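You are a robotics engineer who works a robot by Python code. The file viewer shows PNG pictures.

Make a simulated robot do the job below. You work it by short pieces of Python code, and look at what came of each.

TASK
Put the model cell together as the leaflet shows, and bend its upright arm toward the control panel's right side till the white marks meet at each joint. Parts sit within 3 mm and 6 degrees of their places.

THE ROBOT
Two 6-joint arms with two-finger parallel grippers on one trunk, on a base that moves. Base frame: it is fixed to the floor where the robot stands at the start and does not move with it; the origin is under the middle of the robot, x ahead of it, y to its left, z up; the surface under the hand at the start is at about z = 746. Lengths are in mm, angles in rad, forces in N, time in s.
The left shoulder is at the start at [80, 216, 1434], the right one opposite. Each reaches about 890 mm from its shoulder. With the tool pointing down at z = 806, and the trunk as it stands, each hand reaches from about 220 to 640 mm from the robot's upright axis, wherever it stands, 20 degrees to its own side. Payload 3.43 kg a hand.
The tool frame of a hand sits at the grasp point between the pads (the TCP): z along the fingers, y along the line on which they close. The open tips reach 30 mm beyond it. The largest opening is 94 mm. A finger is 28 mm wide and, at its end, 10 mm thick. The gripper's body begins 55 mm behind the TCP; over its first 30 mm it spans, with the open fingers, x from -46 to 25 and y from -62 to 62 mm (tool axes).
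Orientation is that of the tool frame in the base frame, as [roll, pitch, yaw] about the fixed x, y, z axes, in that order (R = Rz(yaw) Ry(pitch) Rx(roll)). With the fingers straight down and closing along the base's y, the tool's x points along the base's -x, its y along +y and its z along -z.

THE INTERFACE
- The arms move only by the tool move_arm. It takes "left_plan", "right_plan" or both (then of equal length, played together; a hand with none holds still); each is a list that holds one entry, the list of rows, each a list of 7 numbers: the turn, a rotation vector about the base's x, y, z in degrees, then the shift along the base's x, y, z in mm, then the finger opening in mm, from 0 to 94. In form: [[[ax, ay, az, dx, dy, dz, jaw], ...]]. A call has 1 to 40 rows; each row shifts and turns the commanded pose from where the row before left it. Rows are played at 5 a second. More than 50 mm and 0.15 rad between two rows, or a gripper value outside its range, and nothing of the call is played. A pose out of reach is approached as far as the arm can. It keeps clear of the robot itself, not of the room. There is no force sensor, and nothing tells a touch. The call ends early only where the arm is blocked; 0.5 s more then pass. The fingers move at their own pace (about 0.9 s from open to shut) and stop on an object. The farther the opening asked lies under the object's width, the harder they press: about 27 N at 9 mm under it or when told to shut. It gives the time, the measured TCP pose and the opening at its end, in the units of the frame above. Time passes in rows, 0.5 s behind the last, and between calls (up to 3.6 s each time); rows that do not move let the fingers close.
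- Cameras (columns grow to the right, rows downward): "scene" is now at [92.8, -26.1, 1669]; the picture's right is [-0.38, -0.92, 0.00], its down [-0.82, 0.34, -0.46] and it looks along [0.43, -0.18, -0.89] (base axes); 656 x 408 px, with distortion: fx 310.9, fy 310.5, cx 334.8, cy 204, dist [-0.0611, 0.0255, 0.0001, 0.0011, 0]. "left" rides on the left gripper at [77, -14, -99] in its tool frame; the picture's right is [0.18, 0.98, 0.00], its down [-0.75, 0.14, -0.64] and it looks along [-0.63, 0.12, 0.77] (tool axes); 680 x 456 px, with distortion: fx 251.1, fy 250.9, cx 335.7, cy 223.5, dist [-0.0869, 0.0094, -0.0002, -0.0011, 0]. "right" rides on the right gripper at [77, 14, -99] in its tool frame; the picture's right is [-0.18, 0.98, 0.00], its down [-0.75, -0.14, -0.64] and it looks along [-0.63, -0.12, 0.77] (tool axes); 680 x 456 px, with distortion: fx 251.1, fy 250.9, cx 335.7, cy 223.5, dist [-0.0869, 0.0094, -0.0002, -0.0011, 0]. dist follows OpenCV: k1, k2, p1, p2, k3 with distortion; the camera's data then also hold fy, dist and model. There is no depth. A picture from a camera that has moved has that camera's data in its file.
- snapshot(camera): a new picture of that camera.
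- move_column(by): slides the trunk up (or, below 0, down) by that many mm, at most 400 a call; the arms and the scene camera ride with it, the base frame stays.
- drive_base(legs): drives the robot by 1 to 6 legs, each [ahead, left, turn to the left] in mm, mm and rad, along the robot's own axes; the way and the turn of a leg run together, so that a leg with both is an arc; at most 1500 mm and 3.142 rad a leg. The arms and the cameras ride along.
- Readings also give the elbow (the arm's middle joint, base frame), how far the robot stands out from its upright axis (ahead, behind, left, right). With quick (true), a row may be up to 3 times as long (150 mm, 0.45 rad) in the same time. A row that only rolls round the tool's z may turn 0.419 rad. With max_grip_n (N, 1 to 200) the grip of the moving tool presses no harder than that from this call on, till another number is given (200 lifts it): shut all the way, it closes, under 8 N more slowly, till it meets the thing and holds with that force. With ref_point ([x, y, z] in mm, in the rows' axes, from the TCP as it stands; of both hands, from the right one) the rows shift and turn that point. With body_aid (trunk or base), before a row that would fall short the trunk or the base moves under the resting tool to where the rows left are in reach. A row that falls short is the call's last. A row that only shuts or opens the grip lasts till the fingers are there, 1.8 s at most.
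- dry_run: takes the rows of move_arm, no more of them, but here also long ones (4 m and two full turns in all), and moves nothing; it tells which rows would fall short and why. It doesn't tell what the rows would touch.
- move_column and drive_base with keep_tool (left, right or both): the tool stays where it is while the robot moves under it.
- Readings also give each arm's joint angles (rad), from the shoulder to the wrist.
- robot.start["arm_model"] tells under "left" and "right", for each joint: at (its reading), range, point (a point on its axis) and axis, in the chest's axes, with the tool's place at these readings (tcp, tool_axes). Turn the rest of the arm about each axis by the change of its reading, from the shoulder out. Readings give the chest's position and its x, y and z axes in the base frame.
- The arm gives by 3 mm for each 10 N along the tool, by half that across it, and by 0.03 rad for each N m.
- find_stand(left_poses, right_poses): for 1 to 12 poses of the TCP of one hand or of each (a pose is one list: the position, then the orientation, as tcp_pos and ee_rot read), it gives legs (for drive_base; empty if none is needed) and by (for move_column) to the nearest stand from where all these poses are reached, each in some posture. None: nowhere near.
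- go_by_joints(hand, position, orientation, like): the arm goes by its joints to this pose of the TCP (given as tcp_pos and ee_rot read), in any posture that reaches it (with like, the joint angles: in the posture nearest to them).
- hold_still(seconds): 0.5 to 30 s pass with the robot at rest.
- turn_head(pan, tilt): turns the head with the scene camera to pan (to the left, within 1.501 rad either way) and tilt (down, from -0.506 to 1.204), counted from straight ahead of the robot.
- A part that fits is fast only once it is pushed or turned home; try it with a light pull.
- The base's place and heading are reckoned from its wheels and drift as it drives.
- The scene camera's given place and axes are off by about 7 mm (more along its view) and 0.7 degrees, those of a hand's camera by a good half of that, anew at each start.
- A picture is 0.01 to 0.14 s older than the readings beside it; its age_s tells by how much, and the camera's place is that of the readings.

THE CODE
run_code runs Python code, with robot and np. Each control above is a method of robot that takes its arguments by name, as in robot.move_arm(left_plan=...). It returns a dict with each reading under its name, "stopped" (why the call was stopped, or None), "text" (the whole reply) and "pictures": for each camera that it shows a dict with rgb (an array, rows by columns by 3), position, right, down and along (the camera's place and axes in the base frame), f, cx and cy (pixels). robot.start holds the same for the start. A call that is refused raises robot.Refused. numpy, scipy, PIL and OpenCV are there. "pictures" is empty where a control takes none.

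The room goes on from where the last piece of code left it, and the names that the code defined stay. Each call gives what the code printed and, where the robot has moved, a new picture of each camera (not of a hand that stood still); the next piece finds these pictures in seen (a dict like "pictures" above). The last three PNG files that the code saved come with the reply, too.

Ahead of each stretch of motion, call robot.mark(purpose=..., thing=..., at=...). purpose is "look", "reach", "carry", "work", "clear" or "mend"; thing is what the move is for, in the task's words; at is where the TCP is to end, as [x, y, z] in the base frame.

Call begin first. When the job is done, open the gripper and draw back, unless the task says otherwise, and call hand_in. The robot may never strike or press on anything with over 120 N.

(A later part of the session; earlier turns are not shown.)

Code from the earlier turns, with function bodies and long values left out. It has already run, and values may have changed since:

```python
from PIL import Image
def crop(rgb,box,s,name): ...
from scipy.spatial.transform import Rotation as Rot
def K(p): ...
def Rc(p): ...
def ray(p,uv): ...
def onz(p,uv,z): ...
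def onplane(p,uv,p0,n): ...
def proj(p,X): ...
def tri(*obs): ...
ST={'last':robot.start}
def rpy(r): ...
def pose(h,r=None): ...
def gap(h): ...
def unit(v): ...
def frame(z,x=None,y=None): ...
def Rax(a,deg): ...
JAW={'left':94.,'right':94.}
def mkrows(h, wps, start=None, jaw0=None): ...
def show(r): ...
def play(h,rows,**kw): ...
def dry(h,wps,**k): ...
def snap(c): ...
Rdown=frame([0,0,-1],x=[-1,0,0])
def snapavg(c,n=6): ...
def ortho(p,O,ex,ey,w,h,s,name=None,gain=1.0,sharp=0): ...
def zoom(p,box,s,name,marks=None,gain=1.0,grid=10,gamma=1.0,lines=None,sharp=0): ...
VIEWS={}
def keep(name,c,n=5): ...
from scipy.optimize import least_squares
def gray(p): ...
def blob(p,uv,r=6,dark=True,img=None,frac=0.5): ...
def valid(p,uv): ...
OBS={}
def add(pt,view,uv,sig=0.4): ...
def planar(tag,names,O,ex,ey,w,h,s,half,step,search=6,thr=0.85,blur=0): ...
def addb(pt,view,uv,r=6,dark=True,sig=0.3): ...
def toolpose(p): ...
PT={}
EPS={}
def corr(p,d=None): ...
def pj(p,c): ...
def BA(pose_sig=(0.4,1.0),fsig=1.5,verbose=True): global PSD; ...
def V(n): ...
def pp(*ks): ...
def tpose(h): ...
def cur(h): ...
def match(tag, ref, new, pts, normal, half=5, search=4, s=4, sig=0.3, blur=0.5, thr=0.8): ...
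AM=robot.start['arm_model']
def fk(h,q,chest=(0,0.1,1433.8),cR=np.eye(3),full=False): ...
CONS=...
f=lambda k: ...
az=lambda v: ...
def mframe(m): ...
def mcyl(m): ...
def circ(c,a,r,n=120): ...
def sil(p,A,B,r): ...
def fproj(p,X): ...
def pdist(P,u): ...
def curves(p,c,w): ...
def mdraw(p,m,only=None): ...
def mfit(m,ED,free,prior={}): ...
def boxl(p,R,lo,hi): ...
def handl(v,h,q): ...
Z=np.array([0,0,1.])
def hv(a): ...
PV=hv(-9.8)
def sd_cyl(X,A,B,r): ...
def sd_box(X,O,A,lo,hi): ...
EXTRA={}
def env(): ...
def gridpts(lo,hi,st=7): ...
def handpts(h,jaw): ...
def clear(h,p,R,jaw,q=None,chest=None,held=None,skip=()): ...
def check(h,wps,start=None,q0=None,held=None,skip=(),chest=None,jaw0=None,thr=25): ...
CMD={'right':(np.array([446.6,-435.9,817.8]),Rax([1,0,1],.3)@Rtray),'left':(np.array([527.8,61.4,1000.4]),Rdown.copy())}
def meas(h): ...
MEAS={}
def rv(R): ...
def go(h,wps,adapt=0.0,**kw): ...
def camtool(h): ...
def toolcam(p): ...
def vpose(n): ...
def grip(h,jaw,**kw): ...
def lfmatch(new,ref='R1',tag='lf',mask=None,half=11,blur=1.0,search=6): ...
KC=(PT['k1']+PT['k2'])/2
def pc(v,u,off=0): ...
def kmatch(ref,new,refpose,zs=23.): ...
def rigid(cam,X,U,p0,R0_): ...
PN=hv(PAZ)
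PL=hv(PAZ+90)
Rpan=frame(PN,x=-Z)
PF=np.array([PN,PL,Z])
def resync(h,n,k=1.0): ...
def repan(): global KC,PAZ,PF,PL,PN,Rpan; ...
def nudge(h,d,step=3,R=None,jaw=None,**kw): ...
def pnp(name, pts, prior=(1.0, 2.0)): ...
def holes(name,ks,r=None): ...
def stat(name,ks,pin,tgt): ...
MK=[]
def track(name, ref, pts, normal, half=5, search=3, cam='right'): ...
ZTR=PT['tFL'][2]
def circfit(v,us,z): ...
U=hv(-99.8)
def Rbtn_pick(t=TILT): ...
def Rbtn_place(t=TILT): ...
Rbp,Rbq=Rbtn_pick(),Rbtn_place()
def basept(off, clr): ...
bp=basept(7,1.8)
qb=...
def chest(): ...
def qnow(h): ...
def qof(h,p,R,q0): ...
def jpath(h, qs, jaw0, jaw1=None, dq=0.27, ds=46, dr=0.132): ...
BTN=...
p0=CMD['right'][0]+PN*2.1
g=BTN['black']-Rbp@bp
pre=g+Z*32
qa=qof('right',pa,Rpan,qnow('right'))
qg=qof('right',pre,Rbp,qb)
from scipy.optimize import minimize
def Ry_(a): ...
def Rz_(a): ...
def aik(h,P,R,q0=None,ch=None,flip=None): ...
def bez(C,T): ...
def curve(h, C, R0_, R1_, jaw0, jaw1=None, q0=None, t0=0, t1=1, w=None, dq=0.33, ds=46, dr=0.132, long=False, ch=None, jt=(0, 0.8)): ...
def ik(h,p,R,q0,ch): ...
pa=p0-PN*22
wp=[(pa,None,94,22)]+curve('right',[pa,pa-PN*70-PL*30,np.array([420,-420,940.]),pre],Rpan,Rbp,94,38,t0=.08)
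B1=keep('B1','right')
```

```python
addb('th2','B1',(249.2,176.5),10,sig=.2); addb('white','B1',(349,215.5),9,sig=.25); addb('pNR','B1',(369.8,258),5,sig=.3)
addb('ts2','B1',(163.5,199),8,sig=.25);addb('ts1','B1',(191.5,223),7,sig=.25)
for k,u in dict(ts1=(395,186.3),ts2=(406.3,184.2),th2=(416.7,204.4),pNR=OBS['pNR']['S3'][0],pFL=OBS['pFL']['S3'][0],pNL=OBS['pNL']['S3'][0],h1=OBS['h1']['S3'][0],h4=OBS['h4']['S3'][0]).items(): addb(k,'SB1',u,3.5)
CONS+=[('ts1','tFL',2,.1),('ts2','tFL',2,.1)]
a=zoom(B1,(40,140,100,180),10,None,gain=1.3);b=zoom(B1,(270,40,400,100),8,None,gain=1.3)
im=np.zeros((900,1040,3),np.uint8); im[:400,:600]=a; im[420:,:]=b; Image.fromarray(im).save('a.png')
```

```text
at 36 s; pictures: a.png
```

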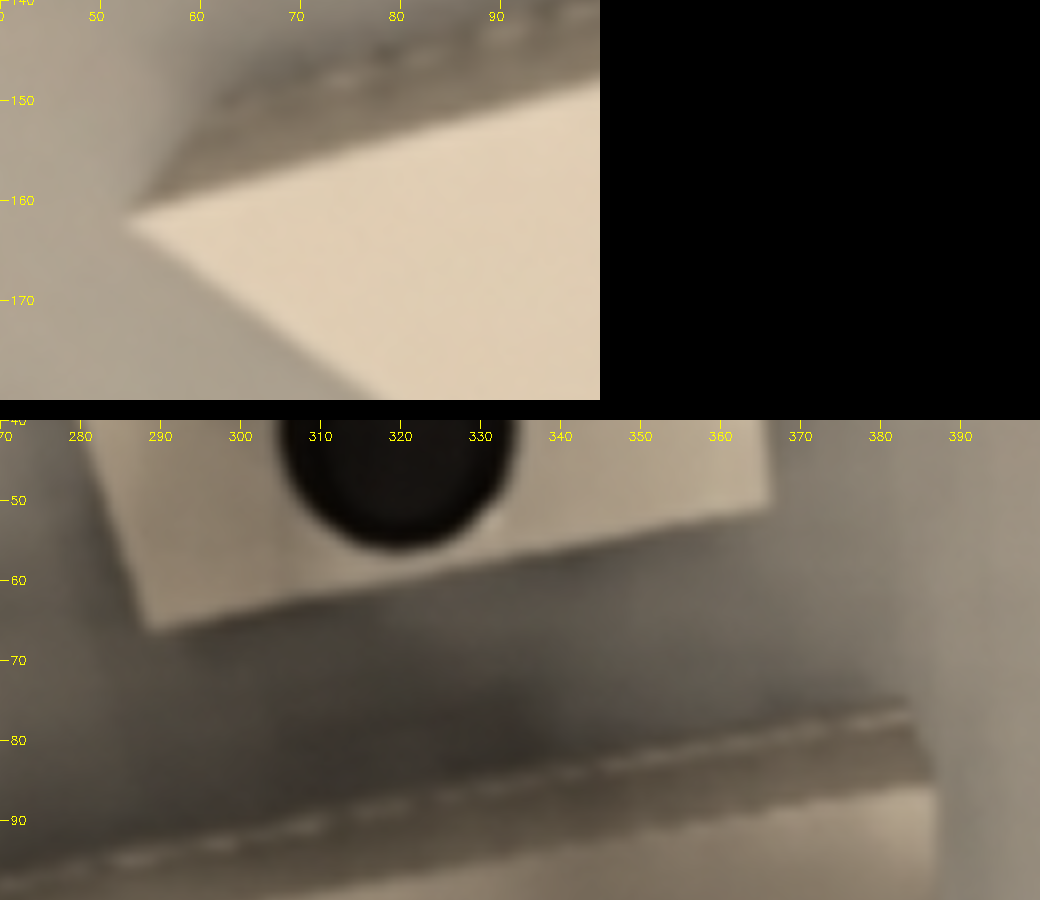

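```python
for k,u in dict(tFR=(52.3,162),cFL=(288.3,67),cNL=(366.3,51),tNR=(387,85.5)).items(): add(k,'B1',u,.45)
for k in('black','green'): OBS.pop(k); PT.pop(k)
lfmatch('B1',ref='R2',mask=lambda u:u[0]<135 and u[1]>230,search=5)
BA(pose_sig=(.7,1.2),fsig=3,verbose=False); repan(); ZTR=PT['tFL'][2]; pp('white','th2','ts1','ts2','tNR','cNL'); print(EPS['B1'])
def fitc(obs,x0,axis=Z,fix=()):
    # obs: (view, ring index, [uv]); x0: x,y, then (z,r) per ring
    x0=np.array(x0,float); vs={v:V(v) for v,_,_ in obs}
    def res(x):
        o=[]
        for v,i,us in obs:
            P=fproj(vs[v],circ(np.array([x[0],x[1],x[2+2*i]]),Z,x[3+2*i])); o+=[pdist(P,np.array(u))/.4 for u in us]
        return np.r_[o,(x-x0)/[.01 if i in fix else 10 for i in range(len(x))]]
    s=least_squares(res,x0,loss='soft_l1'); print(s.x,'rms',np.sqrt(np.mean(s.fun**2)).round(2)); return s.x
xb=fitc([('R5',0,[(165,78),(178,66.3),(197,86),(187,100),(170,92),(191,73)]),('R7',0,[(208,65),(218,54.5),(231.3,68),(222,80.3)]),('B1',0,[(334,139.3),(333.7,156)]),
 ('R5',1,[(205,58),(215,70),(219,82),(215,96)]),('B1',1,[(333,121.3),(318.3,133),(347.7,130.5),(323,125)])],[368,-478,767,6.8,ZTR,10],fix=(4,))
xg=fitc([('R5',0,[(245,60),(259,44),(278,63),(264,81),(250,74),(273,51)]),('R7',0,[(268.5,51),(280.5,37.7),(293.7,52),(282.5,66)]),('B1',0,[(343,179.3),(342,192)]),
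 ('R5',1,[(281,37),(289,48),(292,62),(287,77)]),('B1',1,[(342,163.5),(329.5,172),(353.7,169)])],[374.3,-442.4,767,6.6,ZTR,10],fix=(4,))
xr=fitc([('R7',0,[(396.3,27),(419,51.8),(443.8,21),(402,8),(436,42)]),('R3',0,[(371.3,32),(384,51.6),(405,30),(390,11.5)]),('B1',0,[(341.4,236),(365.9,234),(353,242.5)]),
 ('R7',1,[(387.2,27),(393,8),(396,46),(409,53.6)]),('R3',1,[(367.3,32),(385,9.8)]),('B1',1,[(338.7,224),(366,221)])],[386.4,-370.8,770,14,755,14.5])
```

```text
no lf106_394 0.97756654
leaflet pts 16
right [ -2.44  -1.28   3.22  -2.89   2.77 -13.58] sd [0.48 0.38 0.36 1.39 0.94 0.76]
left [ 0.56 -0.18 -3.09  0.43 -2.74  3.05] sd [1.93 2.13 1.5  4.63 4.24 4.08]
scene [ 1.25 -9.73 -1.59  0.29 -5.2  -9.19] sd [2.23 2.53 1.79 2.59 2.28 1.47]
panel az -29.74417645474371 [ 641.82 -256.06  921.2 ]
white [ 380.3  -406.14  770.08] sd [0.39 0.53 0.65]
th2 [ 441.24 -463.47  753.07] sd [0.42 0.5  0.55]
ts1 [ 533.17 -430.75  753.07] sd [0.68 0.64 0.55]
ts2 [ 526.32 -470.06  753.08] sd [0.64 0.56 0.55]
tNR [ 329.8  -496.7   753.07] sd [0.47 0.53 0.55]
cNL [ 336.05 -518.1   753.39] sd [0.45 0.53 0.58]
[ 0.2  -0.4   0.13 -0.38  0.2  -0.25]
[ 368.25 -477.    767.97    6.68  753.07    9.76] rms 1.68
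[ 374.37 -441.77  767.78    6.59  753.07    9.87] rms 1.35
[ 386.43 -371.03  770.88   12.01  757.41   13.94] rms 0.97
at 36 s; pictures: none, as the robot has not moved
```

```python
BTN={k:np.array([380.3+6.04*i,-406.15+35.5*i,ZTR]) for k,i in(('black',-2),('green',-1),('white',0),('red',1))}
resync('right','B1',.8)
bp=basept(7,2.0); g=BTN['black']-Rbp@bp
robot.mark(purpose='reach',thing='black button',at=g.tolist())
go('right',[(g+Z*8,Rbp,36,25),(g,Rbp,36,8)])
B2=keep('B2','right',3)
def tray_pnp(name,extra={}):
    d={}
    for k,r in(('th2',11),('ts2',8),('ts1',7)):
        u=proj(corr(VIEWS[name]),PT[k])[0]; d[k]=blob(VIEWS[name],u,r)
    d.update(extra); return pnp(name,d)
u=proj(corr(B2),PT['white'])[0]
p,R=tray_pnp('B2',{'white':blob(B2,u,9)}); print('button base in tool',R.T@(BTN['black']-p),'want',bp)
zoom(B2,(230,110,450,280),6,'a.png',gain=1.5,marks=proj(V('B2'),list(BTN.values())+[PT['th2'],PT['white'],PT['tNR']]));
```

```text
true-cmd [0.23 1.03 0.59] [ 0.01 -0.01  0.02]
right at [ 367.76 -479.63  787.14] err [ 0.05  0.43 -0.79] rot err [-0.01 -0.04  0.17] gap 35.8 q [0.869, 0.258, 0.0, 1.075, 0.239, -1.541, -2.304] t 37.5 chest z 1432.6
pnp rms px 0.07 eps [ 1.1  -1.07 -0.38  0.43  0.19  0.64]
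button base in tool [ 7.52 -0.18 33.55] want [ 7.96  0.   34.07]
at 38 s; pictures: scene, right, a.png
```

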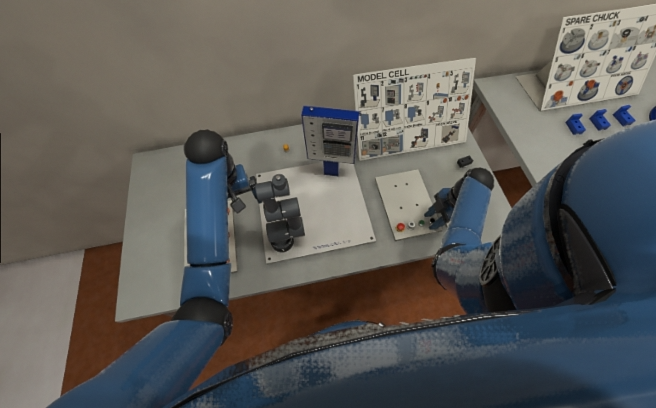

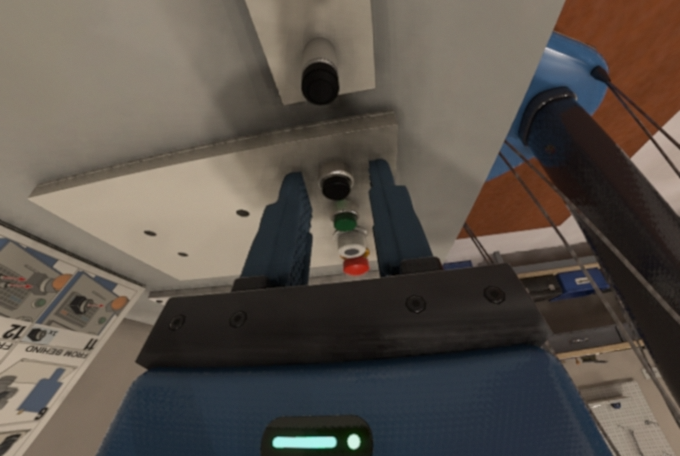

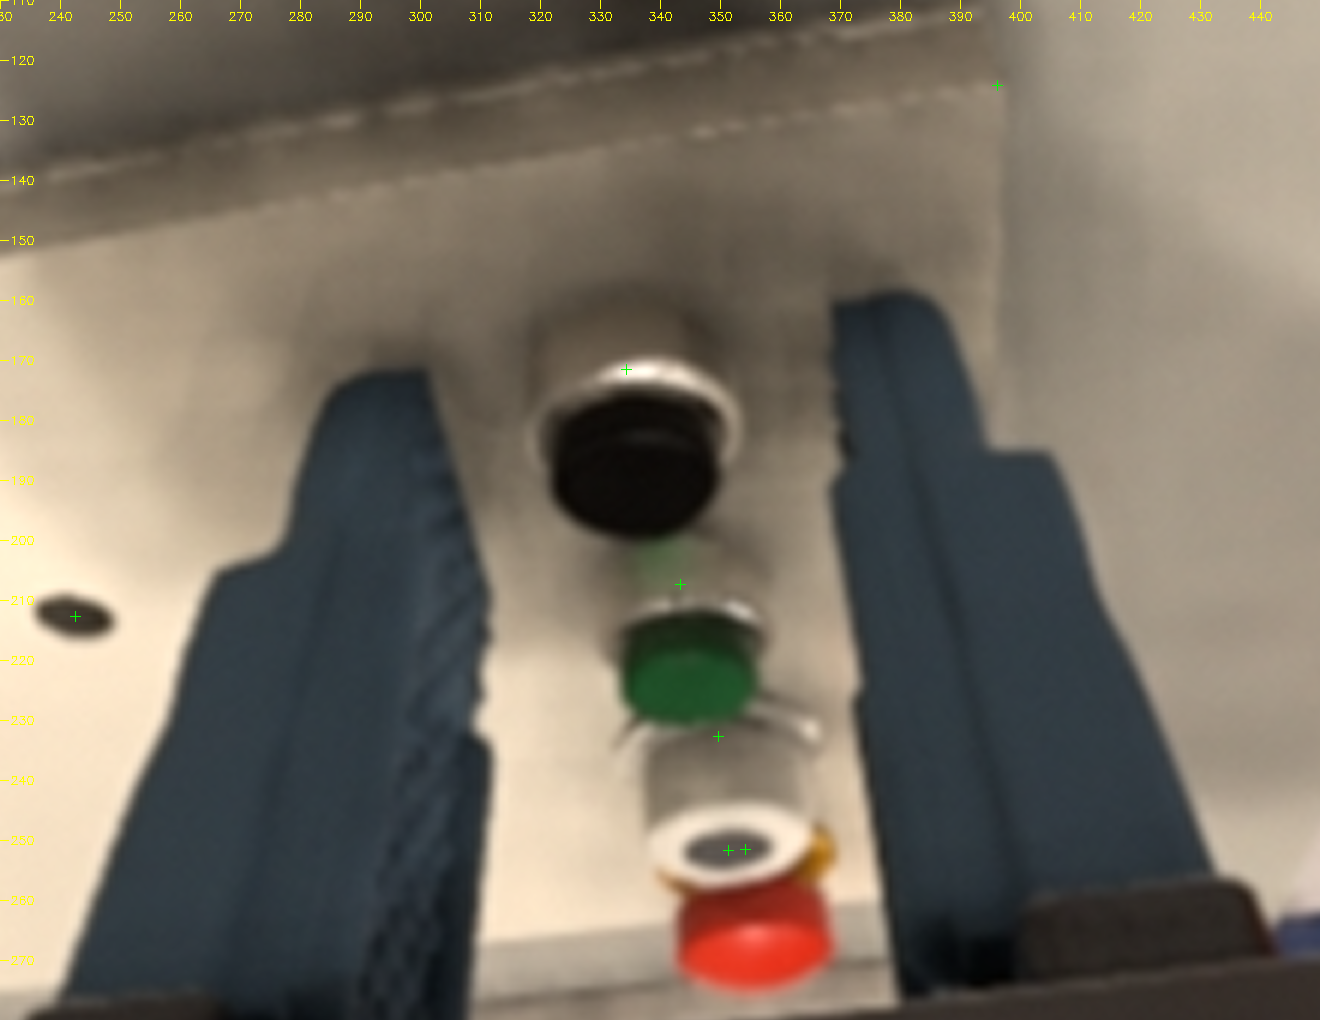

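```python
grip('right',6)
B3=keep('B3','right',3); p,R=tray_pnp('B3',{'white':blob(B3,proj(corr(B3),PT['white'])[0],9)} if 0 else {}); bin_=R.T@(BTN['black']-p); axin=R.T@(-Z); print('base in tool',bin_,axin)
s=PT['h4']-Rbq@bin_
robot.mark(purpose='carry',thing='black button',at=s.tolist())
g=CMD['right'][0]
go('right',[(g+Z*14,None,6,7),(g+Z*36,None,6,22)])
B4=keep('B4','right',4)
def btnlines(v,b,ax,prof):
    L=[]
    for h_,r_ in prof: L.append(fproj(v,circ(b-ax*h_,ax,r_)))
    return L
prof=[(0,9.9),(15,6.7),(-9,4)]
a=zoom(B3,(290,135,390,220),9,None,gain=2,lines=btnlines(toolcam(B3),bin_,axin,prof));b=zoom(B4,(290,135,390,220),9,None,gain=2,lines=btnlines(toolcam(B3),bin_,axin,prof));c=zoom(B4,(290,135,390,220),9,None,gain=2)
Image.fromarray(np.hstack([a,b])).save('a.png');Image.fromarray(c).save('b.png')
```

```text
gap 18.6 t 38.3 None
pnp rms px 0.08 eps [ 1.09 -1.04 -0.09  0.35  0.21  0.27]
base in tool [ 7.57  0.08 33.08] [0.31 0.   0.95]
right at [ 367.97 -479.88  824.29] err [0.26 0.18 0.36] rot err [ 0.04 -0.04  0.17] gap 18.6 q [0.869, 0.223, 0.0, 1.244, 0.239, -1.672, -2.271] t 39.3 chest z 1432.6
at 39 s; pictures: scene, right, a.png, b.png
```

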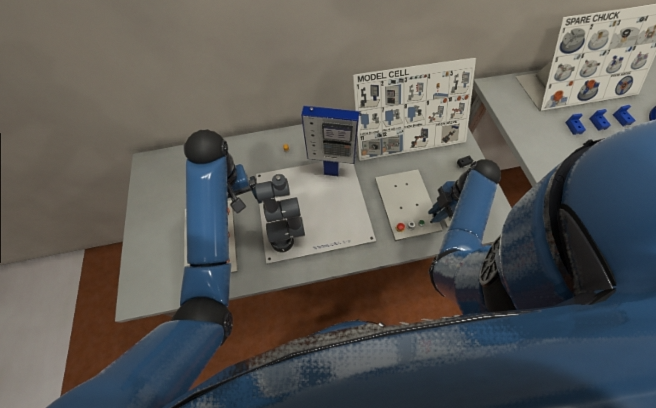

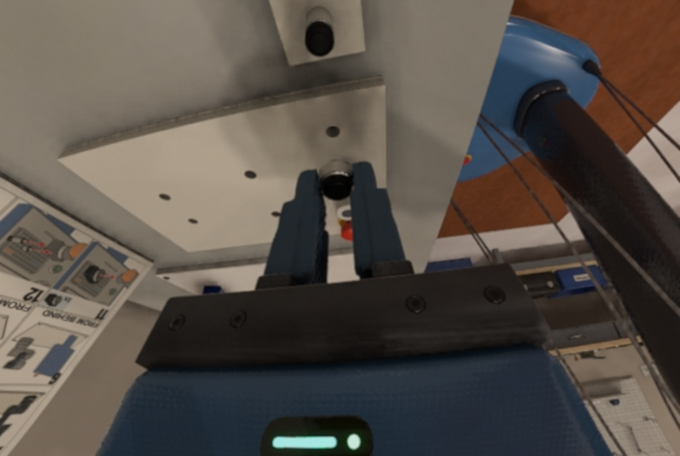

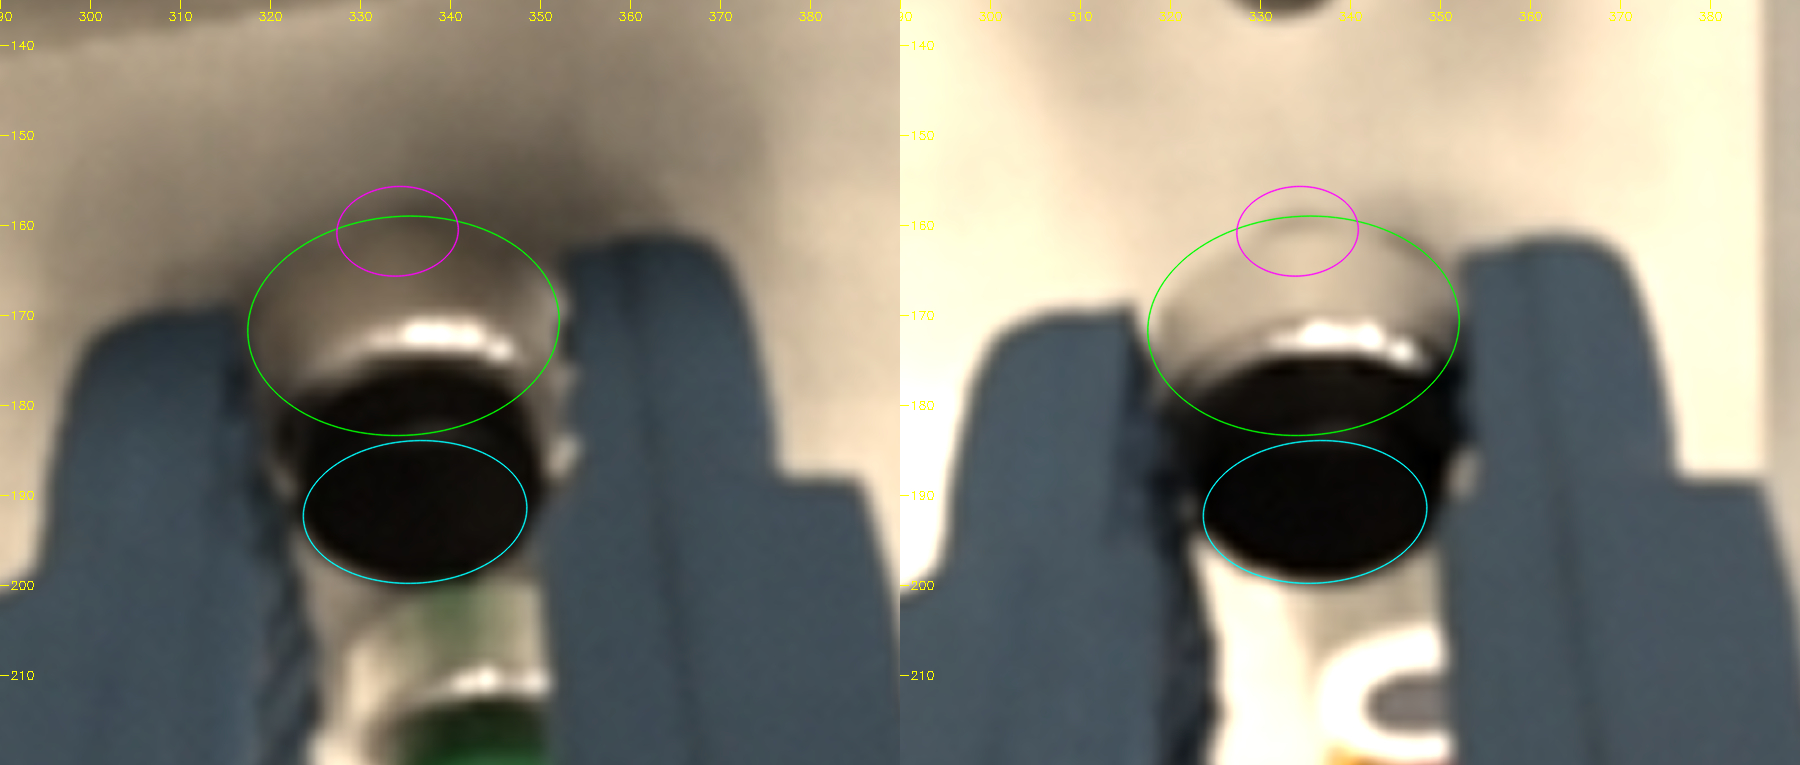

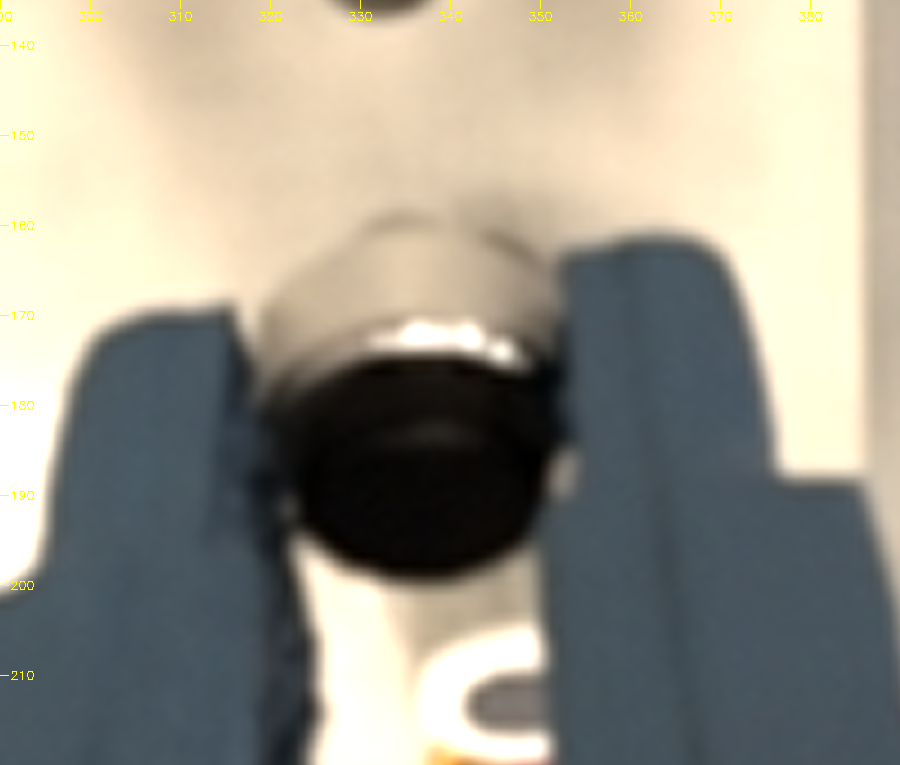

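```python
p,R=tray_pnp('B4'); hb=blob(B4,(333,131.5),12); print('tray hole',onz(V('B4'),hb,ZTR),BTN['black'])
def to_panel(hole,bin_,jaw,stand=13):
    s=PT[hole]-Rbq@bin_; p0,R0_=CMD['right']; e=s-PN*stand
    return curve('right',[p0,p0+np.array([30,30,90]),s-PN*110-PL*70,e-PN*12],R0_,Rbq,jaw,t1=.92)+[(e,Rbq,jaw,12)]
heldb=gridpts((-6,-10,18),(18,10,42),5)
wp=to_panel('h4',bin_,6); check('right',wp,held=heldb,jaw0=19)
go('right',wp)
B5=keep('B5','right')
zoom(B5,(200,0,480,270),5,'a.png',gain=1.6,marks=proj(corr(B5),[PT[k] for k in MK+['h1','h2','h3','h4','gBL']]));
```

```text
pnp rms px 0.12 eps [ 0.84 -2.05 -0.33  0.78 -0.09  0.77]
tray hole [ 368.32 -477.28  753.07] [ 368.22 -477.15  753.07]
curve 15 rows, bow [-0.1   0.12 -0.28] pen 0.00
16 rows; max dq/row 0.33; limit margin 0.35; q end [-0.23  0.26  0.    0.7  -2.46 -0.74  1.03] 
  near: [((1.4, 15), ('held', 'panel')), ((14.0, 15), ('finger', 'panel')), ((14.6, 14), ('wrist', 'sB')), ((16.4, 14), ('wrist', 'up')), ((18.0, 14), ('held', 'keys')), ((19.5, 14), ('fore', 'sB')), ((24.1, 15), ('finger', 'keys')), ((24.7, 15), ('fore', 'up'))]
right at [ 635.96 -173.69  879.53] err [ 0.01 -1.83  1.36] rot err [-0.06  0.34  0.16] gap 18.6 q [-0.232, 0.248, 0.0, 0.717, -2.454, -0.724, 1.021] t 43.0 chest z 1432.6
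at 43 s; pictures: scene, right, a.png
```

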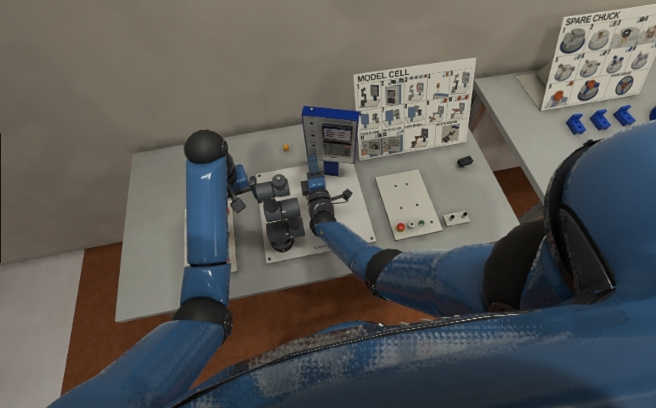

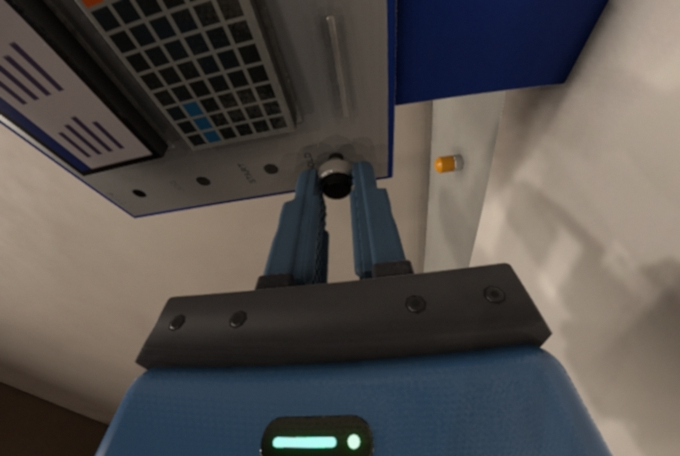

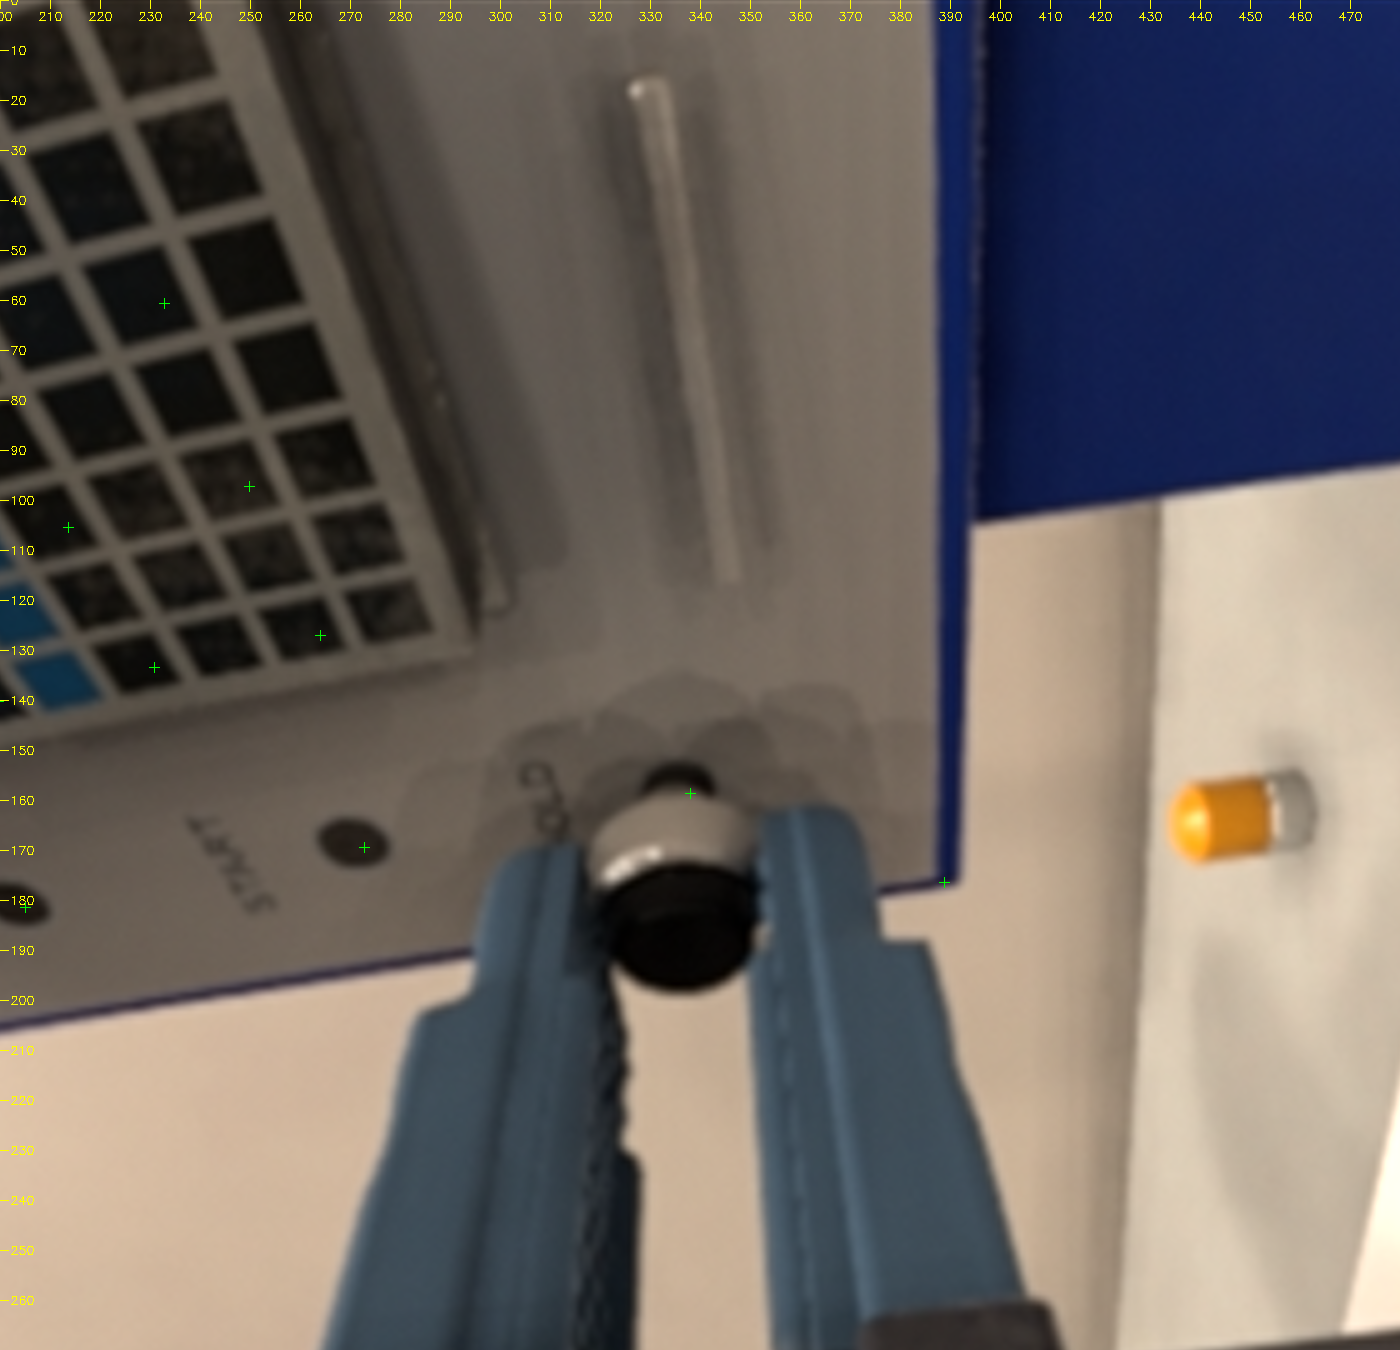

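```python
def vis(name,ks,m=4): return [k for k in ks if (lambda u:(u[:,0]>3).all() and (u[:,1]>3).all() and (u[:,0]<676).all())(proj(V(name),[PT[k]+Z*a+PL*b for a in(-m,m) for b in(-m,m)]))]
match('','R13','B5',vis('B5',MK,6),PN,half=5.5,search=2.5,thr=.7)
addb('h3','B5',(270.8,168.5),11,sig=.2);addb('h2','B5',(203,181),10,sig=.2);addb('h1','B5',(139,193.5),9,sig=.25); add('gBL','B5',(387.3,175.6),.5)
add('beac','B5',(440,164),1.);add('beac','S3',(285.3,146.3),.6)
BA(pose_sig=(.7,1.2),fsig=3,verbose=False); repan(); pp('h1','h2','h3','h4','beac')
p,R=vpose('B5'); print('base - hole (n,l,z)',PF@(p+R@bin_-PT['h4']),'axis',PF@(R@axin),'eps',EPS['B5'],'cmd-true',PF@(CMD['right'][0]-p))
zoom(B5,(290,135,390,220),9,'a.png',gain=2,lines=btnlines(toolcam(B5),bin_,axin,[(0,9.9),(15,6.7),(-7,3.7)])+[fproj(V('B5'),circ(PT['h4'],PN,4.35))]);
```

```text
right [ -2.3   -1.19   3.24  -3.77   2.87 -13.45] sd [0.38 0.35 0.33 1.24 0.89 0.7 ]
left [ 0.53 -0.01 -3.21  0.12 -2.79  2.9 ] sd [1.91 2.12 1.5  4.62 4.22 4.07]
scene [ 1.28 -9.33 -1.4   0.93 -5.34 -8.99] sd [2.18 2.5  1.73 2.54 2.26 1.42]
panel az -29.746817237866715 [ 641.79 -256.    921.48]
h1 [ 678.05 -192.46 1017.67] sd [0.43 0.42 0.48]
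h2 [ 678.05 -192.46  966.6 ] sd [0.43 0.43 0.41]
h3 [ 678.05 -192.47  919.54] sd [0.43 0.42 0.36]
h4 [ 678.05 -192.43  878.39] sd [0.43 0.42 0.33]
beac [ 830.72 -129.26  764.57] sd [3.57 1.5  1.95]
base - hole (n,l,z) [-11.99  -1.2    1.2 ] axis [ 1.    0.   -0.01] eps [ 0.69  0.17  0.22 -0.34  0.82  0.13] cmd-true [-0.98  1.28 -1.69]
at 43 s; pictures: a.png
```

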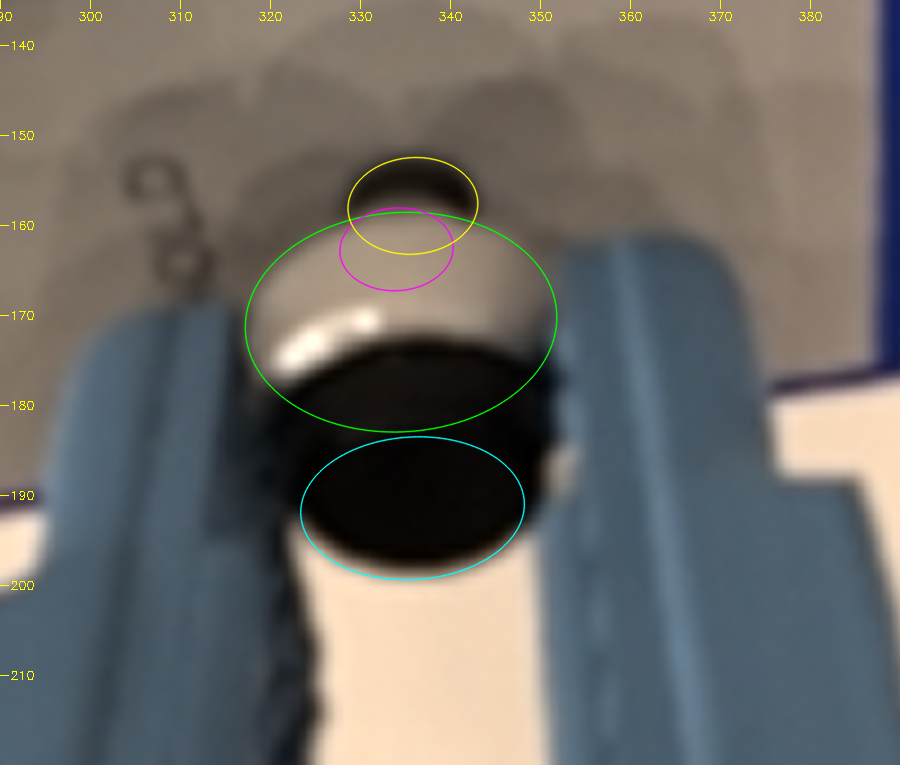

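```python
p,R=tray_pnp('B3'); bin_=R.T@(BTN['black']-p)+[.2,0,0]; print(bin_)
p,R=vpose('B5'); d=PF@(p+R@bin_-PT['h4']); print(d)
LMB=[k for k in MK if 'B5' in OBS[k]]+['h1','h2','h3']
def valid2(p,uv): return np.ones(len(uv),bool)
def track(name,ref,pts,normal,half=5,search=3,cam='right'):
    keep(name,cam,3); EPS.pop(name,None); ks=vis(name,pts,half)
    match('',ref,name,ks,normal,half=half,search=search,thr=.75); d={k:OBS[k].pop(name)[0] for k in ks if name in OBS[k]}; print(len(d),'landmarks',end='; '); return pnp(name,d,prior=(1.2,1.5))
robot.mark(purpose='work',thing='black button',at=(PT['h4']-Rbq@bin_).tolist())
nudge('right',PN*3-PL*d[1]-Z*d[2],step=4)
p,R=track('B6','B5',LMB,PN); d=PF@(p+R@bin_-PT['h4']); print('base - hole',d)
```

```text
pnp rms px 0.07 eps [ 0.83 -0.94 -0.07  0.35  0.2   0.23]
[ 7.82  0.36 33.14]
[-11.87  -1.41   0.92]
right at [ 639.25 -173.35  877.41] err [ 0.   -1.23  0.17] rot err [0.   0.42 0.1 ] gap 18.6 q [-0.23, 0.271, 0.0, 0.675, -2.468, -0.738, 1.04] t 43.6 chest z 1432.6
12 landmarks; pnp rms px 0.07 eps [ 0.92  0.02 -0.15 -0.23  0.95 -0.18]
base - hole [-9.53 -0.   -1.78]
at 44 s; pictures: scene, right
```

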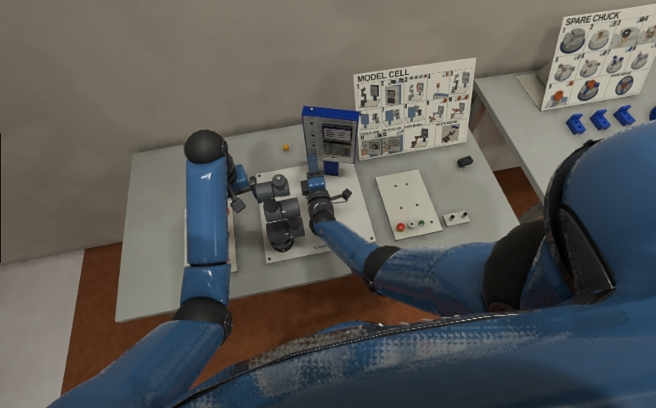

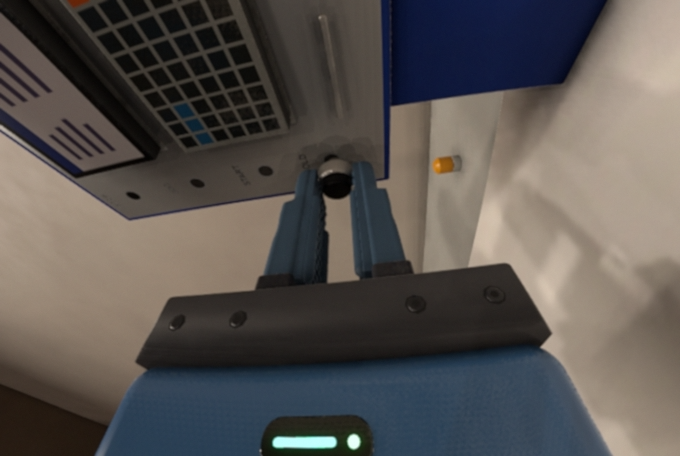

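```python
print(MEAS['right'],CMD['right'][0])
nudge('right',PN*.8+Z*1.3,step=4)
p,R=track('B7','B5',LMB,PN); d=PF@(p+R@bin_-PT['h4']); print('base - hole',d,MEAS['right'])
zoom(VIEWS['B7'],(290,135,390,220),9,'a.png',gain=2,lines=btnlines(toolcam(B5),bin_,axin,[(0,9.9),(15,6.7),(-7,3.7)])+[fproj(V('B7'),circ(PT['h4'],PN,4.35))]);
```

```text
{'cam': array([ 639.02, -173.53,  878.25]), 'fk': array([ 639.46, -172.85,  876.45]), 'rd': array([ 639.5, -173.5,  876.7])} [ 639.25 -172.12  877.24]
right at [ 640.13 -173.04  878.8 ] err [ 0.19 -0.52  0.26] rot err [-0.02  0.39  0.09] gap 18.6 q [-0.229, 0.267, 0.0, 0.689, -2.463, -0.73, 1.031] t 44.1 chest z 1432.6
12 landmarks; pnp rms px 0.09 eps [ 0.01 -0.36 -0.66 -0.2   1.38 -0.57]
base - hole [-8.93 -0.21  0.35] {'cam': array([ 639.73, -173.27,  879.63]), 'fk': array([ 640.46, -172.84,  878.34]), 'rd': array([ 640.6, -172.8,  877.6])}
at 44 s; pictures: scene, a.png
```

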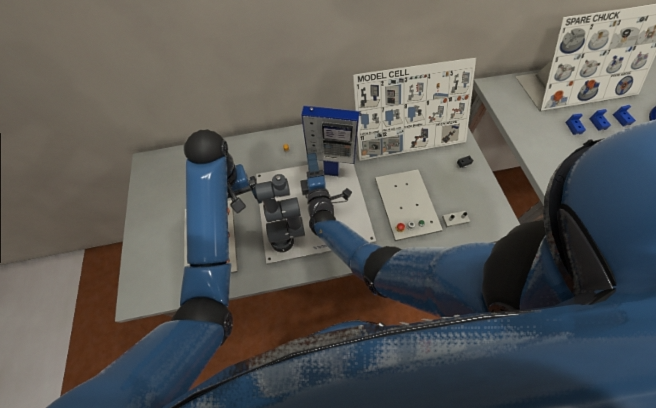

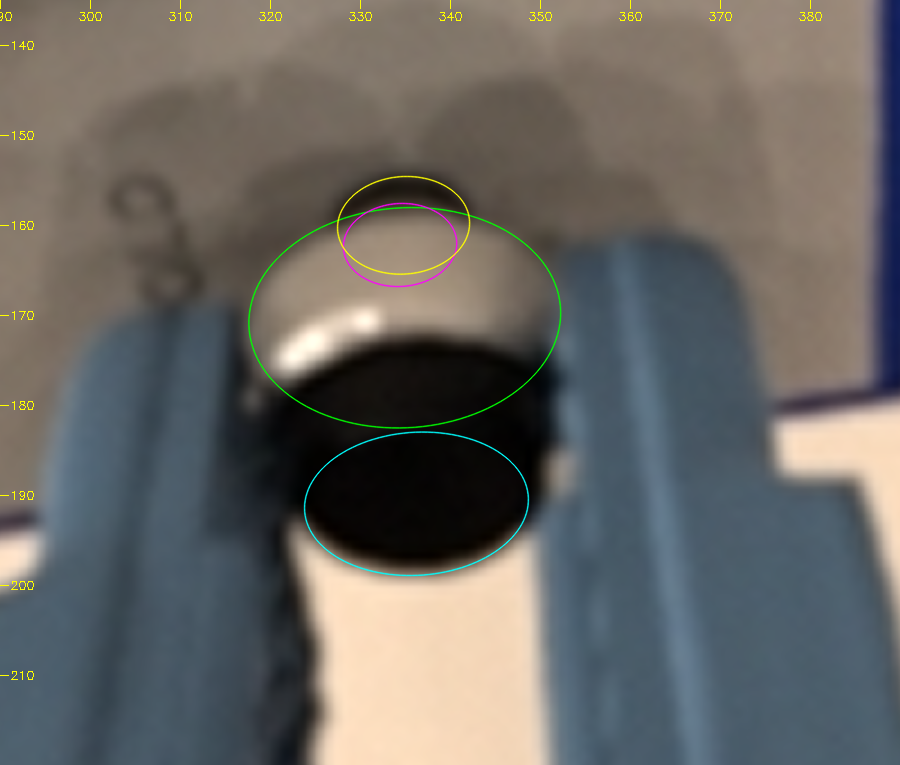

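```python
nudge('right',PN*5.5,step=2)
p,R=track('B8','B5',LMB,PN); d=PF@(p+R@bin_-PT['h4']); print('base - hole',d)
if d[0]>-4.8:
    nudge('right',PN*(5-d[0]),step=2.9)
    p,R=track('B9','B5',LMB,PN); d=PF@(p+R@bin_-PT['h4']); print('base - hole',d,'cmd-true',PF@(CMD['right'][0]-p))
def inhand(n,hole,bin_,axin,prof):
    return zoom(VIEWS[n],(290,135,390,220),8,None,gain=2,lines=btnlines(toolcam(VIEWS[n]),bin_,axin,prof)+[fproj(V(n),circ(PT[hole],PN,prof[0][1]))])
Image.fromarray(np.hstack([inhand(n,'h4',bin_,axin,[(0,9.9),(15,6.7)]) for n in('B8','B9') if n in VIEWS])).save('a.png')
```

```text
right at [ 644.22 -175.1   878.03] err [-0.5   0.14 -0.51] rot err [-0.28 -0.    0.09] gap 18.6 q [-0.22, 0.295, 0.0, 0.635, -2.496, -0.754, 1.065] t 45.0 chest z 1432.6
12 landmarks; pnp rms px 0.07 eps [-0.83 -1.1  -0.92  0.18  0.19  0.29]
base - hole [-4.11 -0.24  0.26]
right at [ 647.46 -177.95  878.33] err [-5.17  1.82 -0.22] rot err [-0.29 -0.08  0.18] gap 18.6 q [-0.209, 0.318, 0.0, 0.593, -2.524, -0.763, 1.093] t 46.0 chest z 1432.5
12 landmarks; pnp rms px 0.05 eps [-0.62 -0.06 -0.2   0.09  0.25 -0.09]
base - hole [-0.37 -0.4   0.47] cmd-true [ 5.94  1.69 -0.58]
at 46 s; pictures: scene, right, a.png
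```

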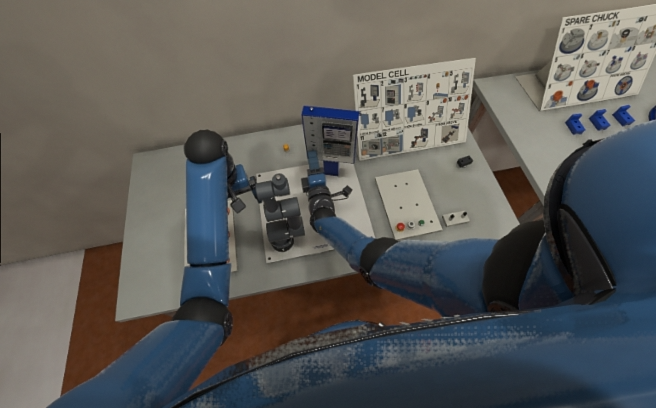

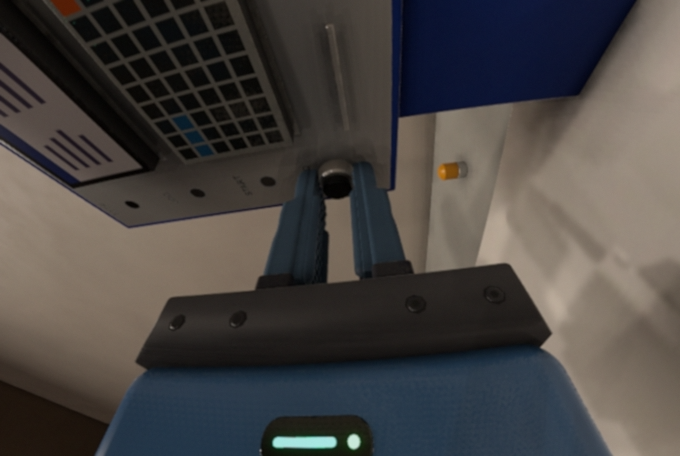

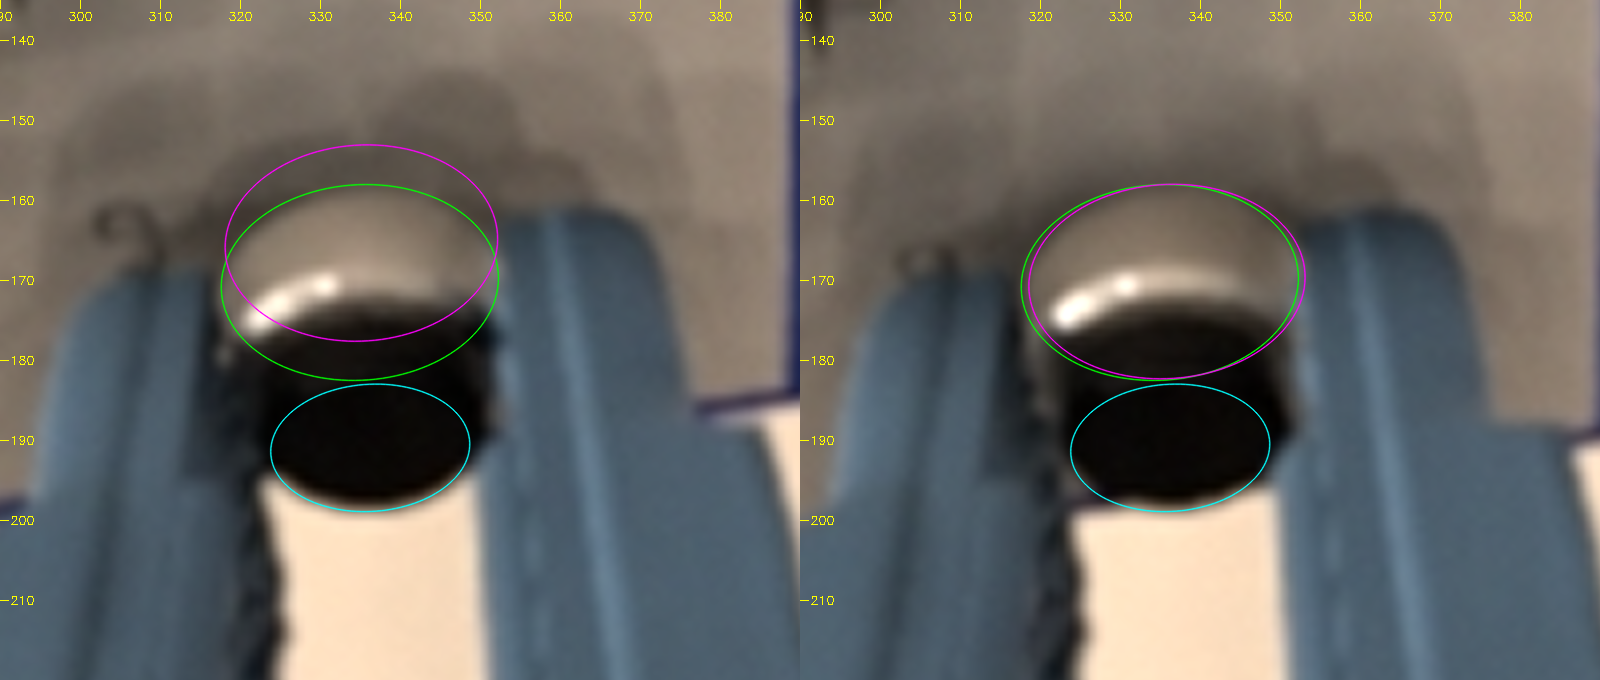

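```python
def pulltest(name,ref,LM,hole,bin_,h='right',ax=None,by=2.2):
    ax=PN if ax is None else ax; p,R=vpose(name); d0=(p+R@bin_-PT[hole])@ax; c=(CMD[h][0]-p)@ax
    nudge(h,-ax*(c+by),step=4.5); p,R=track(name+'p',ref,LM,PN); d1=(p+R@bin_-PT[hole])@ax; c=(CMD[h][0]-p)@ax
    print('pull: depth %.2f -> %.2f, arm drawn back by %.1f'%(d0,d1,-c)); return d1-d0>-.7,p
def release(h,p,jaw,thing):
    # let the arm's give go while the fingers open
    d=p-CMD[h][0]; r=play(h,[[0,0,0,*map(float,d),float(JAW[h])],[0,0,0,0,0,0,float(jaw)]]); CMD[h]=(CMD[h][0]+d,CMD[h][1]); print('released',gap(h))
def to_tray(nm,jaw0,jaw1,up=30):
    g=BTN[nm]-Rbp@bp; p0,R0_=CMD['right']; pa=p0-PN*24-PL*3; pre=g+Z*up
    return g,[(pa,None,jaw0,13)]+curve('right',[pa,pa-PN*70-PL*70,pre+np.array([30,30,90]),pre],R0_,Rbp,jaw0,jaw1,t0=.08)
ok,p=pulltest('B9','B5',LMB,'h4',bin_)
if ok:
    robot.mark(purpose='clear',thing='black button',at=(p-PN*24).tolist()); release('right',p,32,'black button')
    g,wp=to_tray('green',32,36); check('right',wp)
    robot.mark(purpose='reach',thing='green button',at=g.tolist())
    go('right',wp); keep('G1','right',3); p,R=tray_pnp('G1'); print(R.T@(BTN['green']-p))
    zoom(VIEWS['G1'],(230,70,450,240),6,'a.png',gain=1.5,marks=proj(V('G1'),list(BTN.values())+[PT['th2'],PT['white'],PT['tNR']]))
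```

```text
right at [ 647.41 -177.38  878.96] err [ 1.85 -1.65  0.42] rot err [-0.17 -0.08  0.04] gap 18.6 q [-0.215, 0.3, 0.0, 0.627, -2.505, -0.752, 1.073] t 46.8 chest z 1432.8
12 landmarks; pnp rms px 0.09 eps [ 0.5  -0.82 -0.98 -0.17  1.36 -0.25]
pull: depth -0.37 -> -0.23, arm drawn back by 2.3
released 32.4
curve 15 rows, bow [-0.12  0.09 -0.28] pen 0.00
17 rows; max dq/row 0.33; limit margin 0.35; q end [ 0.8   0.16 -0.    1.31  0.25 -1.66 -2.2 ] 
  near: [((7.4, 0), ('finger', 'panel')), ((17.9, 1), ('wrist', 'sB')), ((19.7, 1), ('wrist', 'up')), ((20.8, 0), ('finger', 'post')), ((21.1, 0), ('finger', 'keys')), ((22.1, 0), ('fore', 'sB'))]
right at [ 373.93 -445.24  818.17] err [ 0.17 -0.68  0.24] rot err [ 0.02 -0.12  0.45] gap 35.5 q [0.801, 0.159, 0.0, 1.311, 0.253, -1.658, -2.21] t 51.7 chest z 1433.4
pnp rms px 0.10 eps [ 0.43 -0.46  0.22  0.32  0.18  0.88]
[16.47  0.28 62.95]
at 52 s; pictures: scene, right, a.png
```

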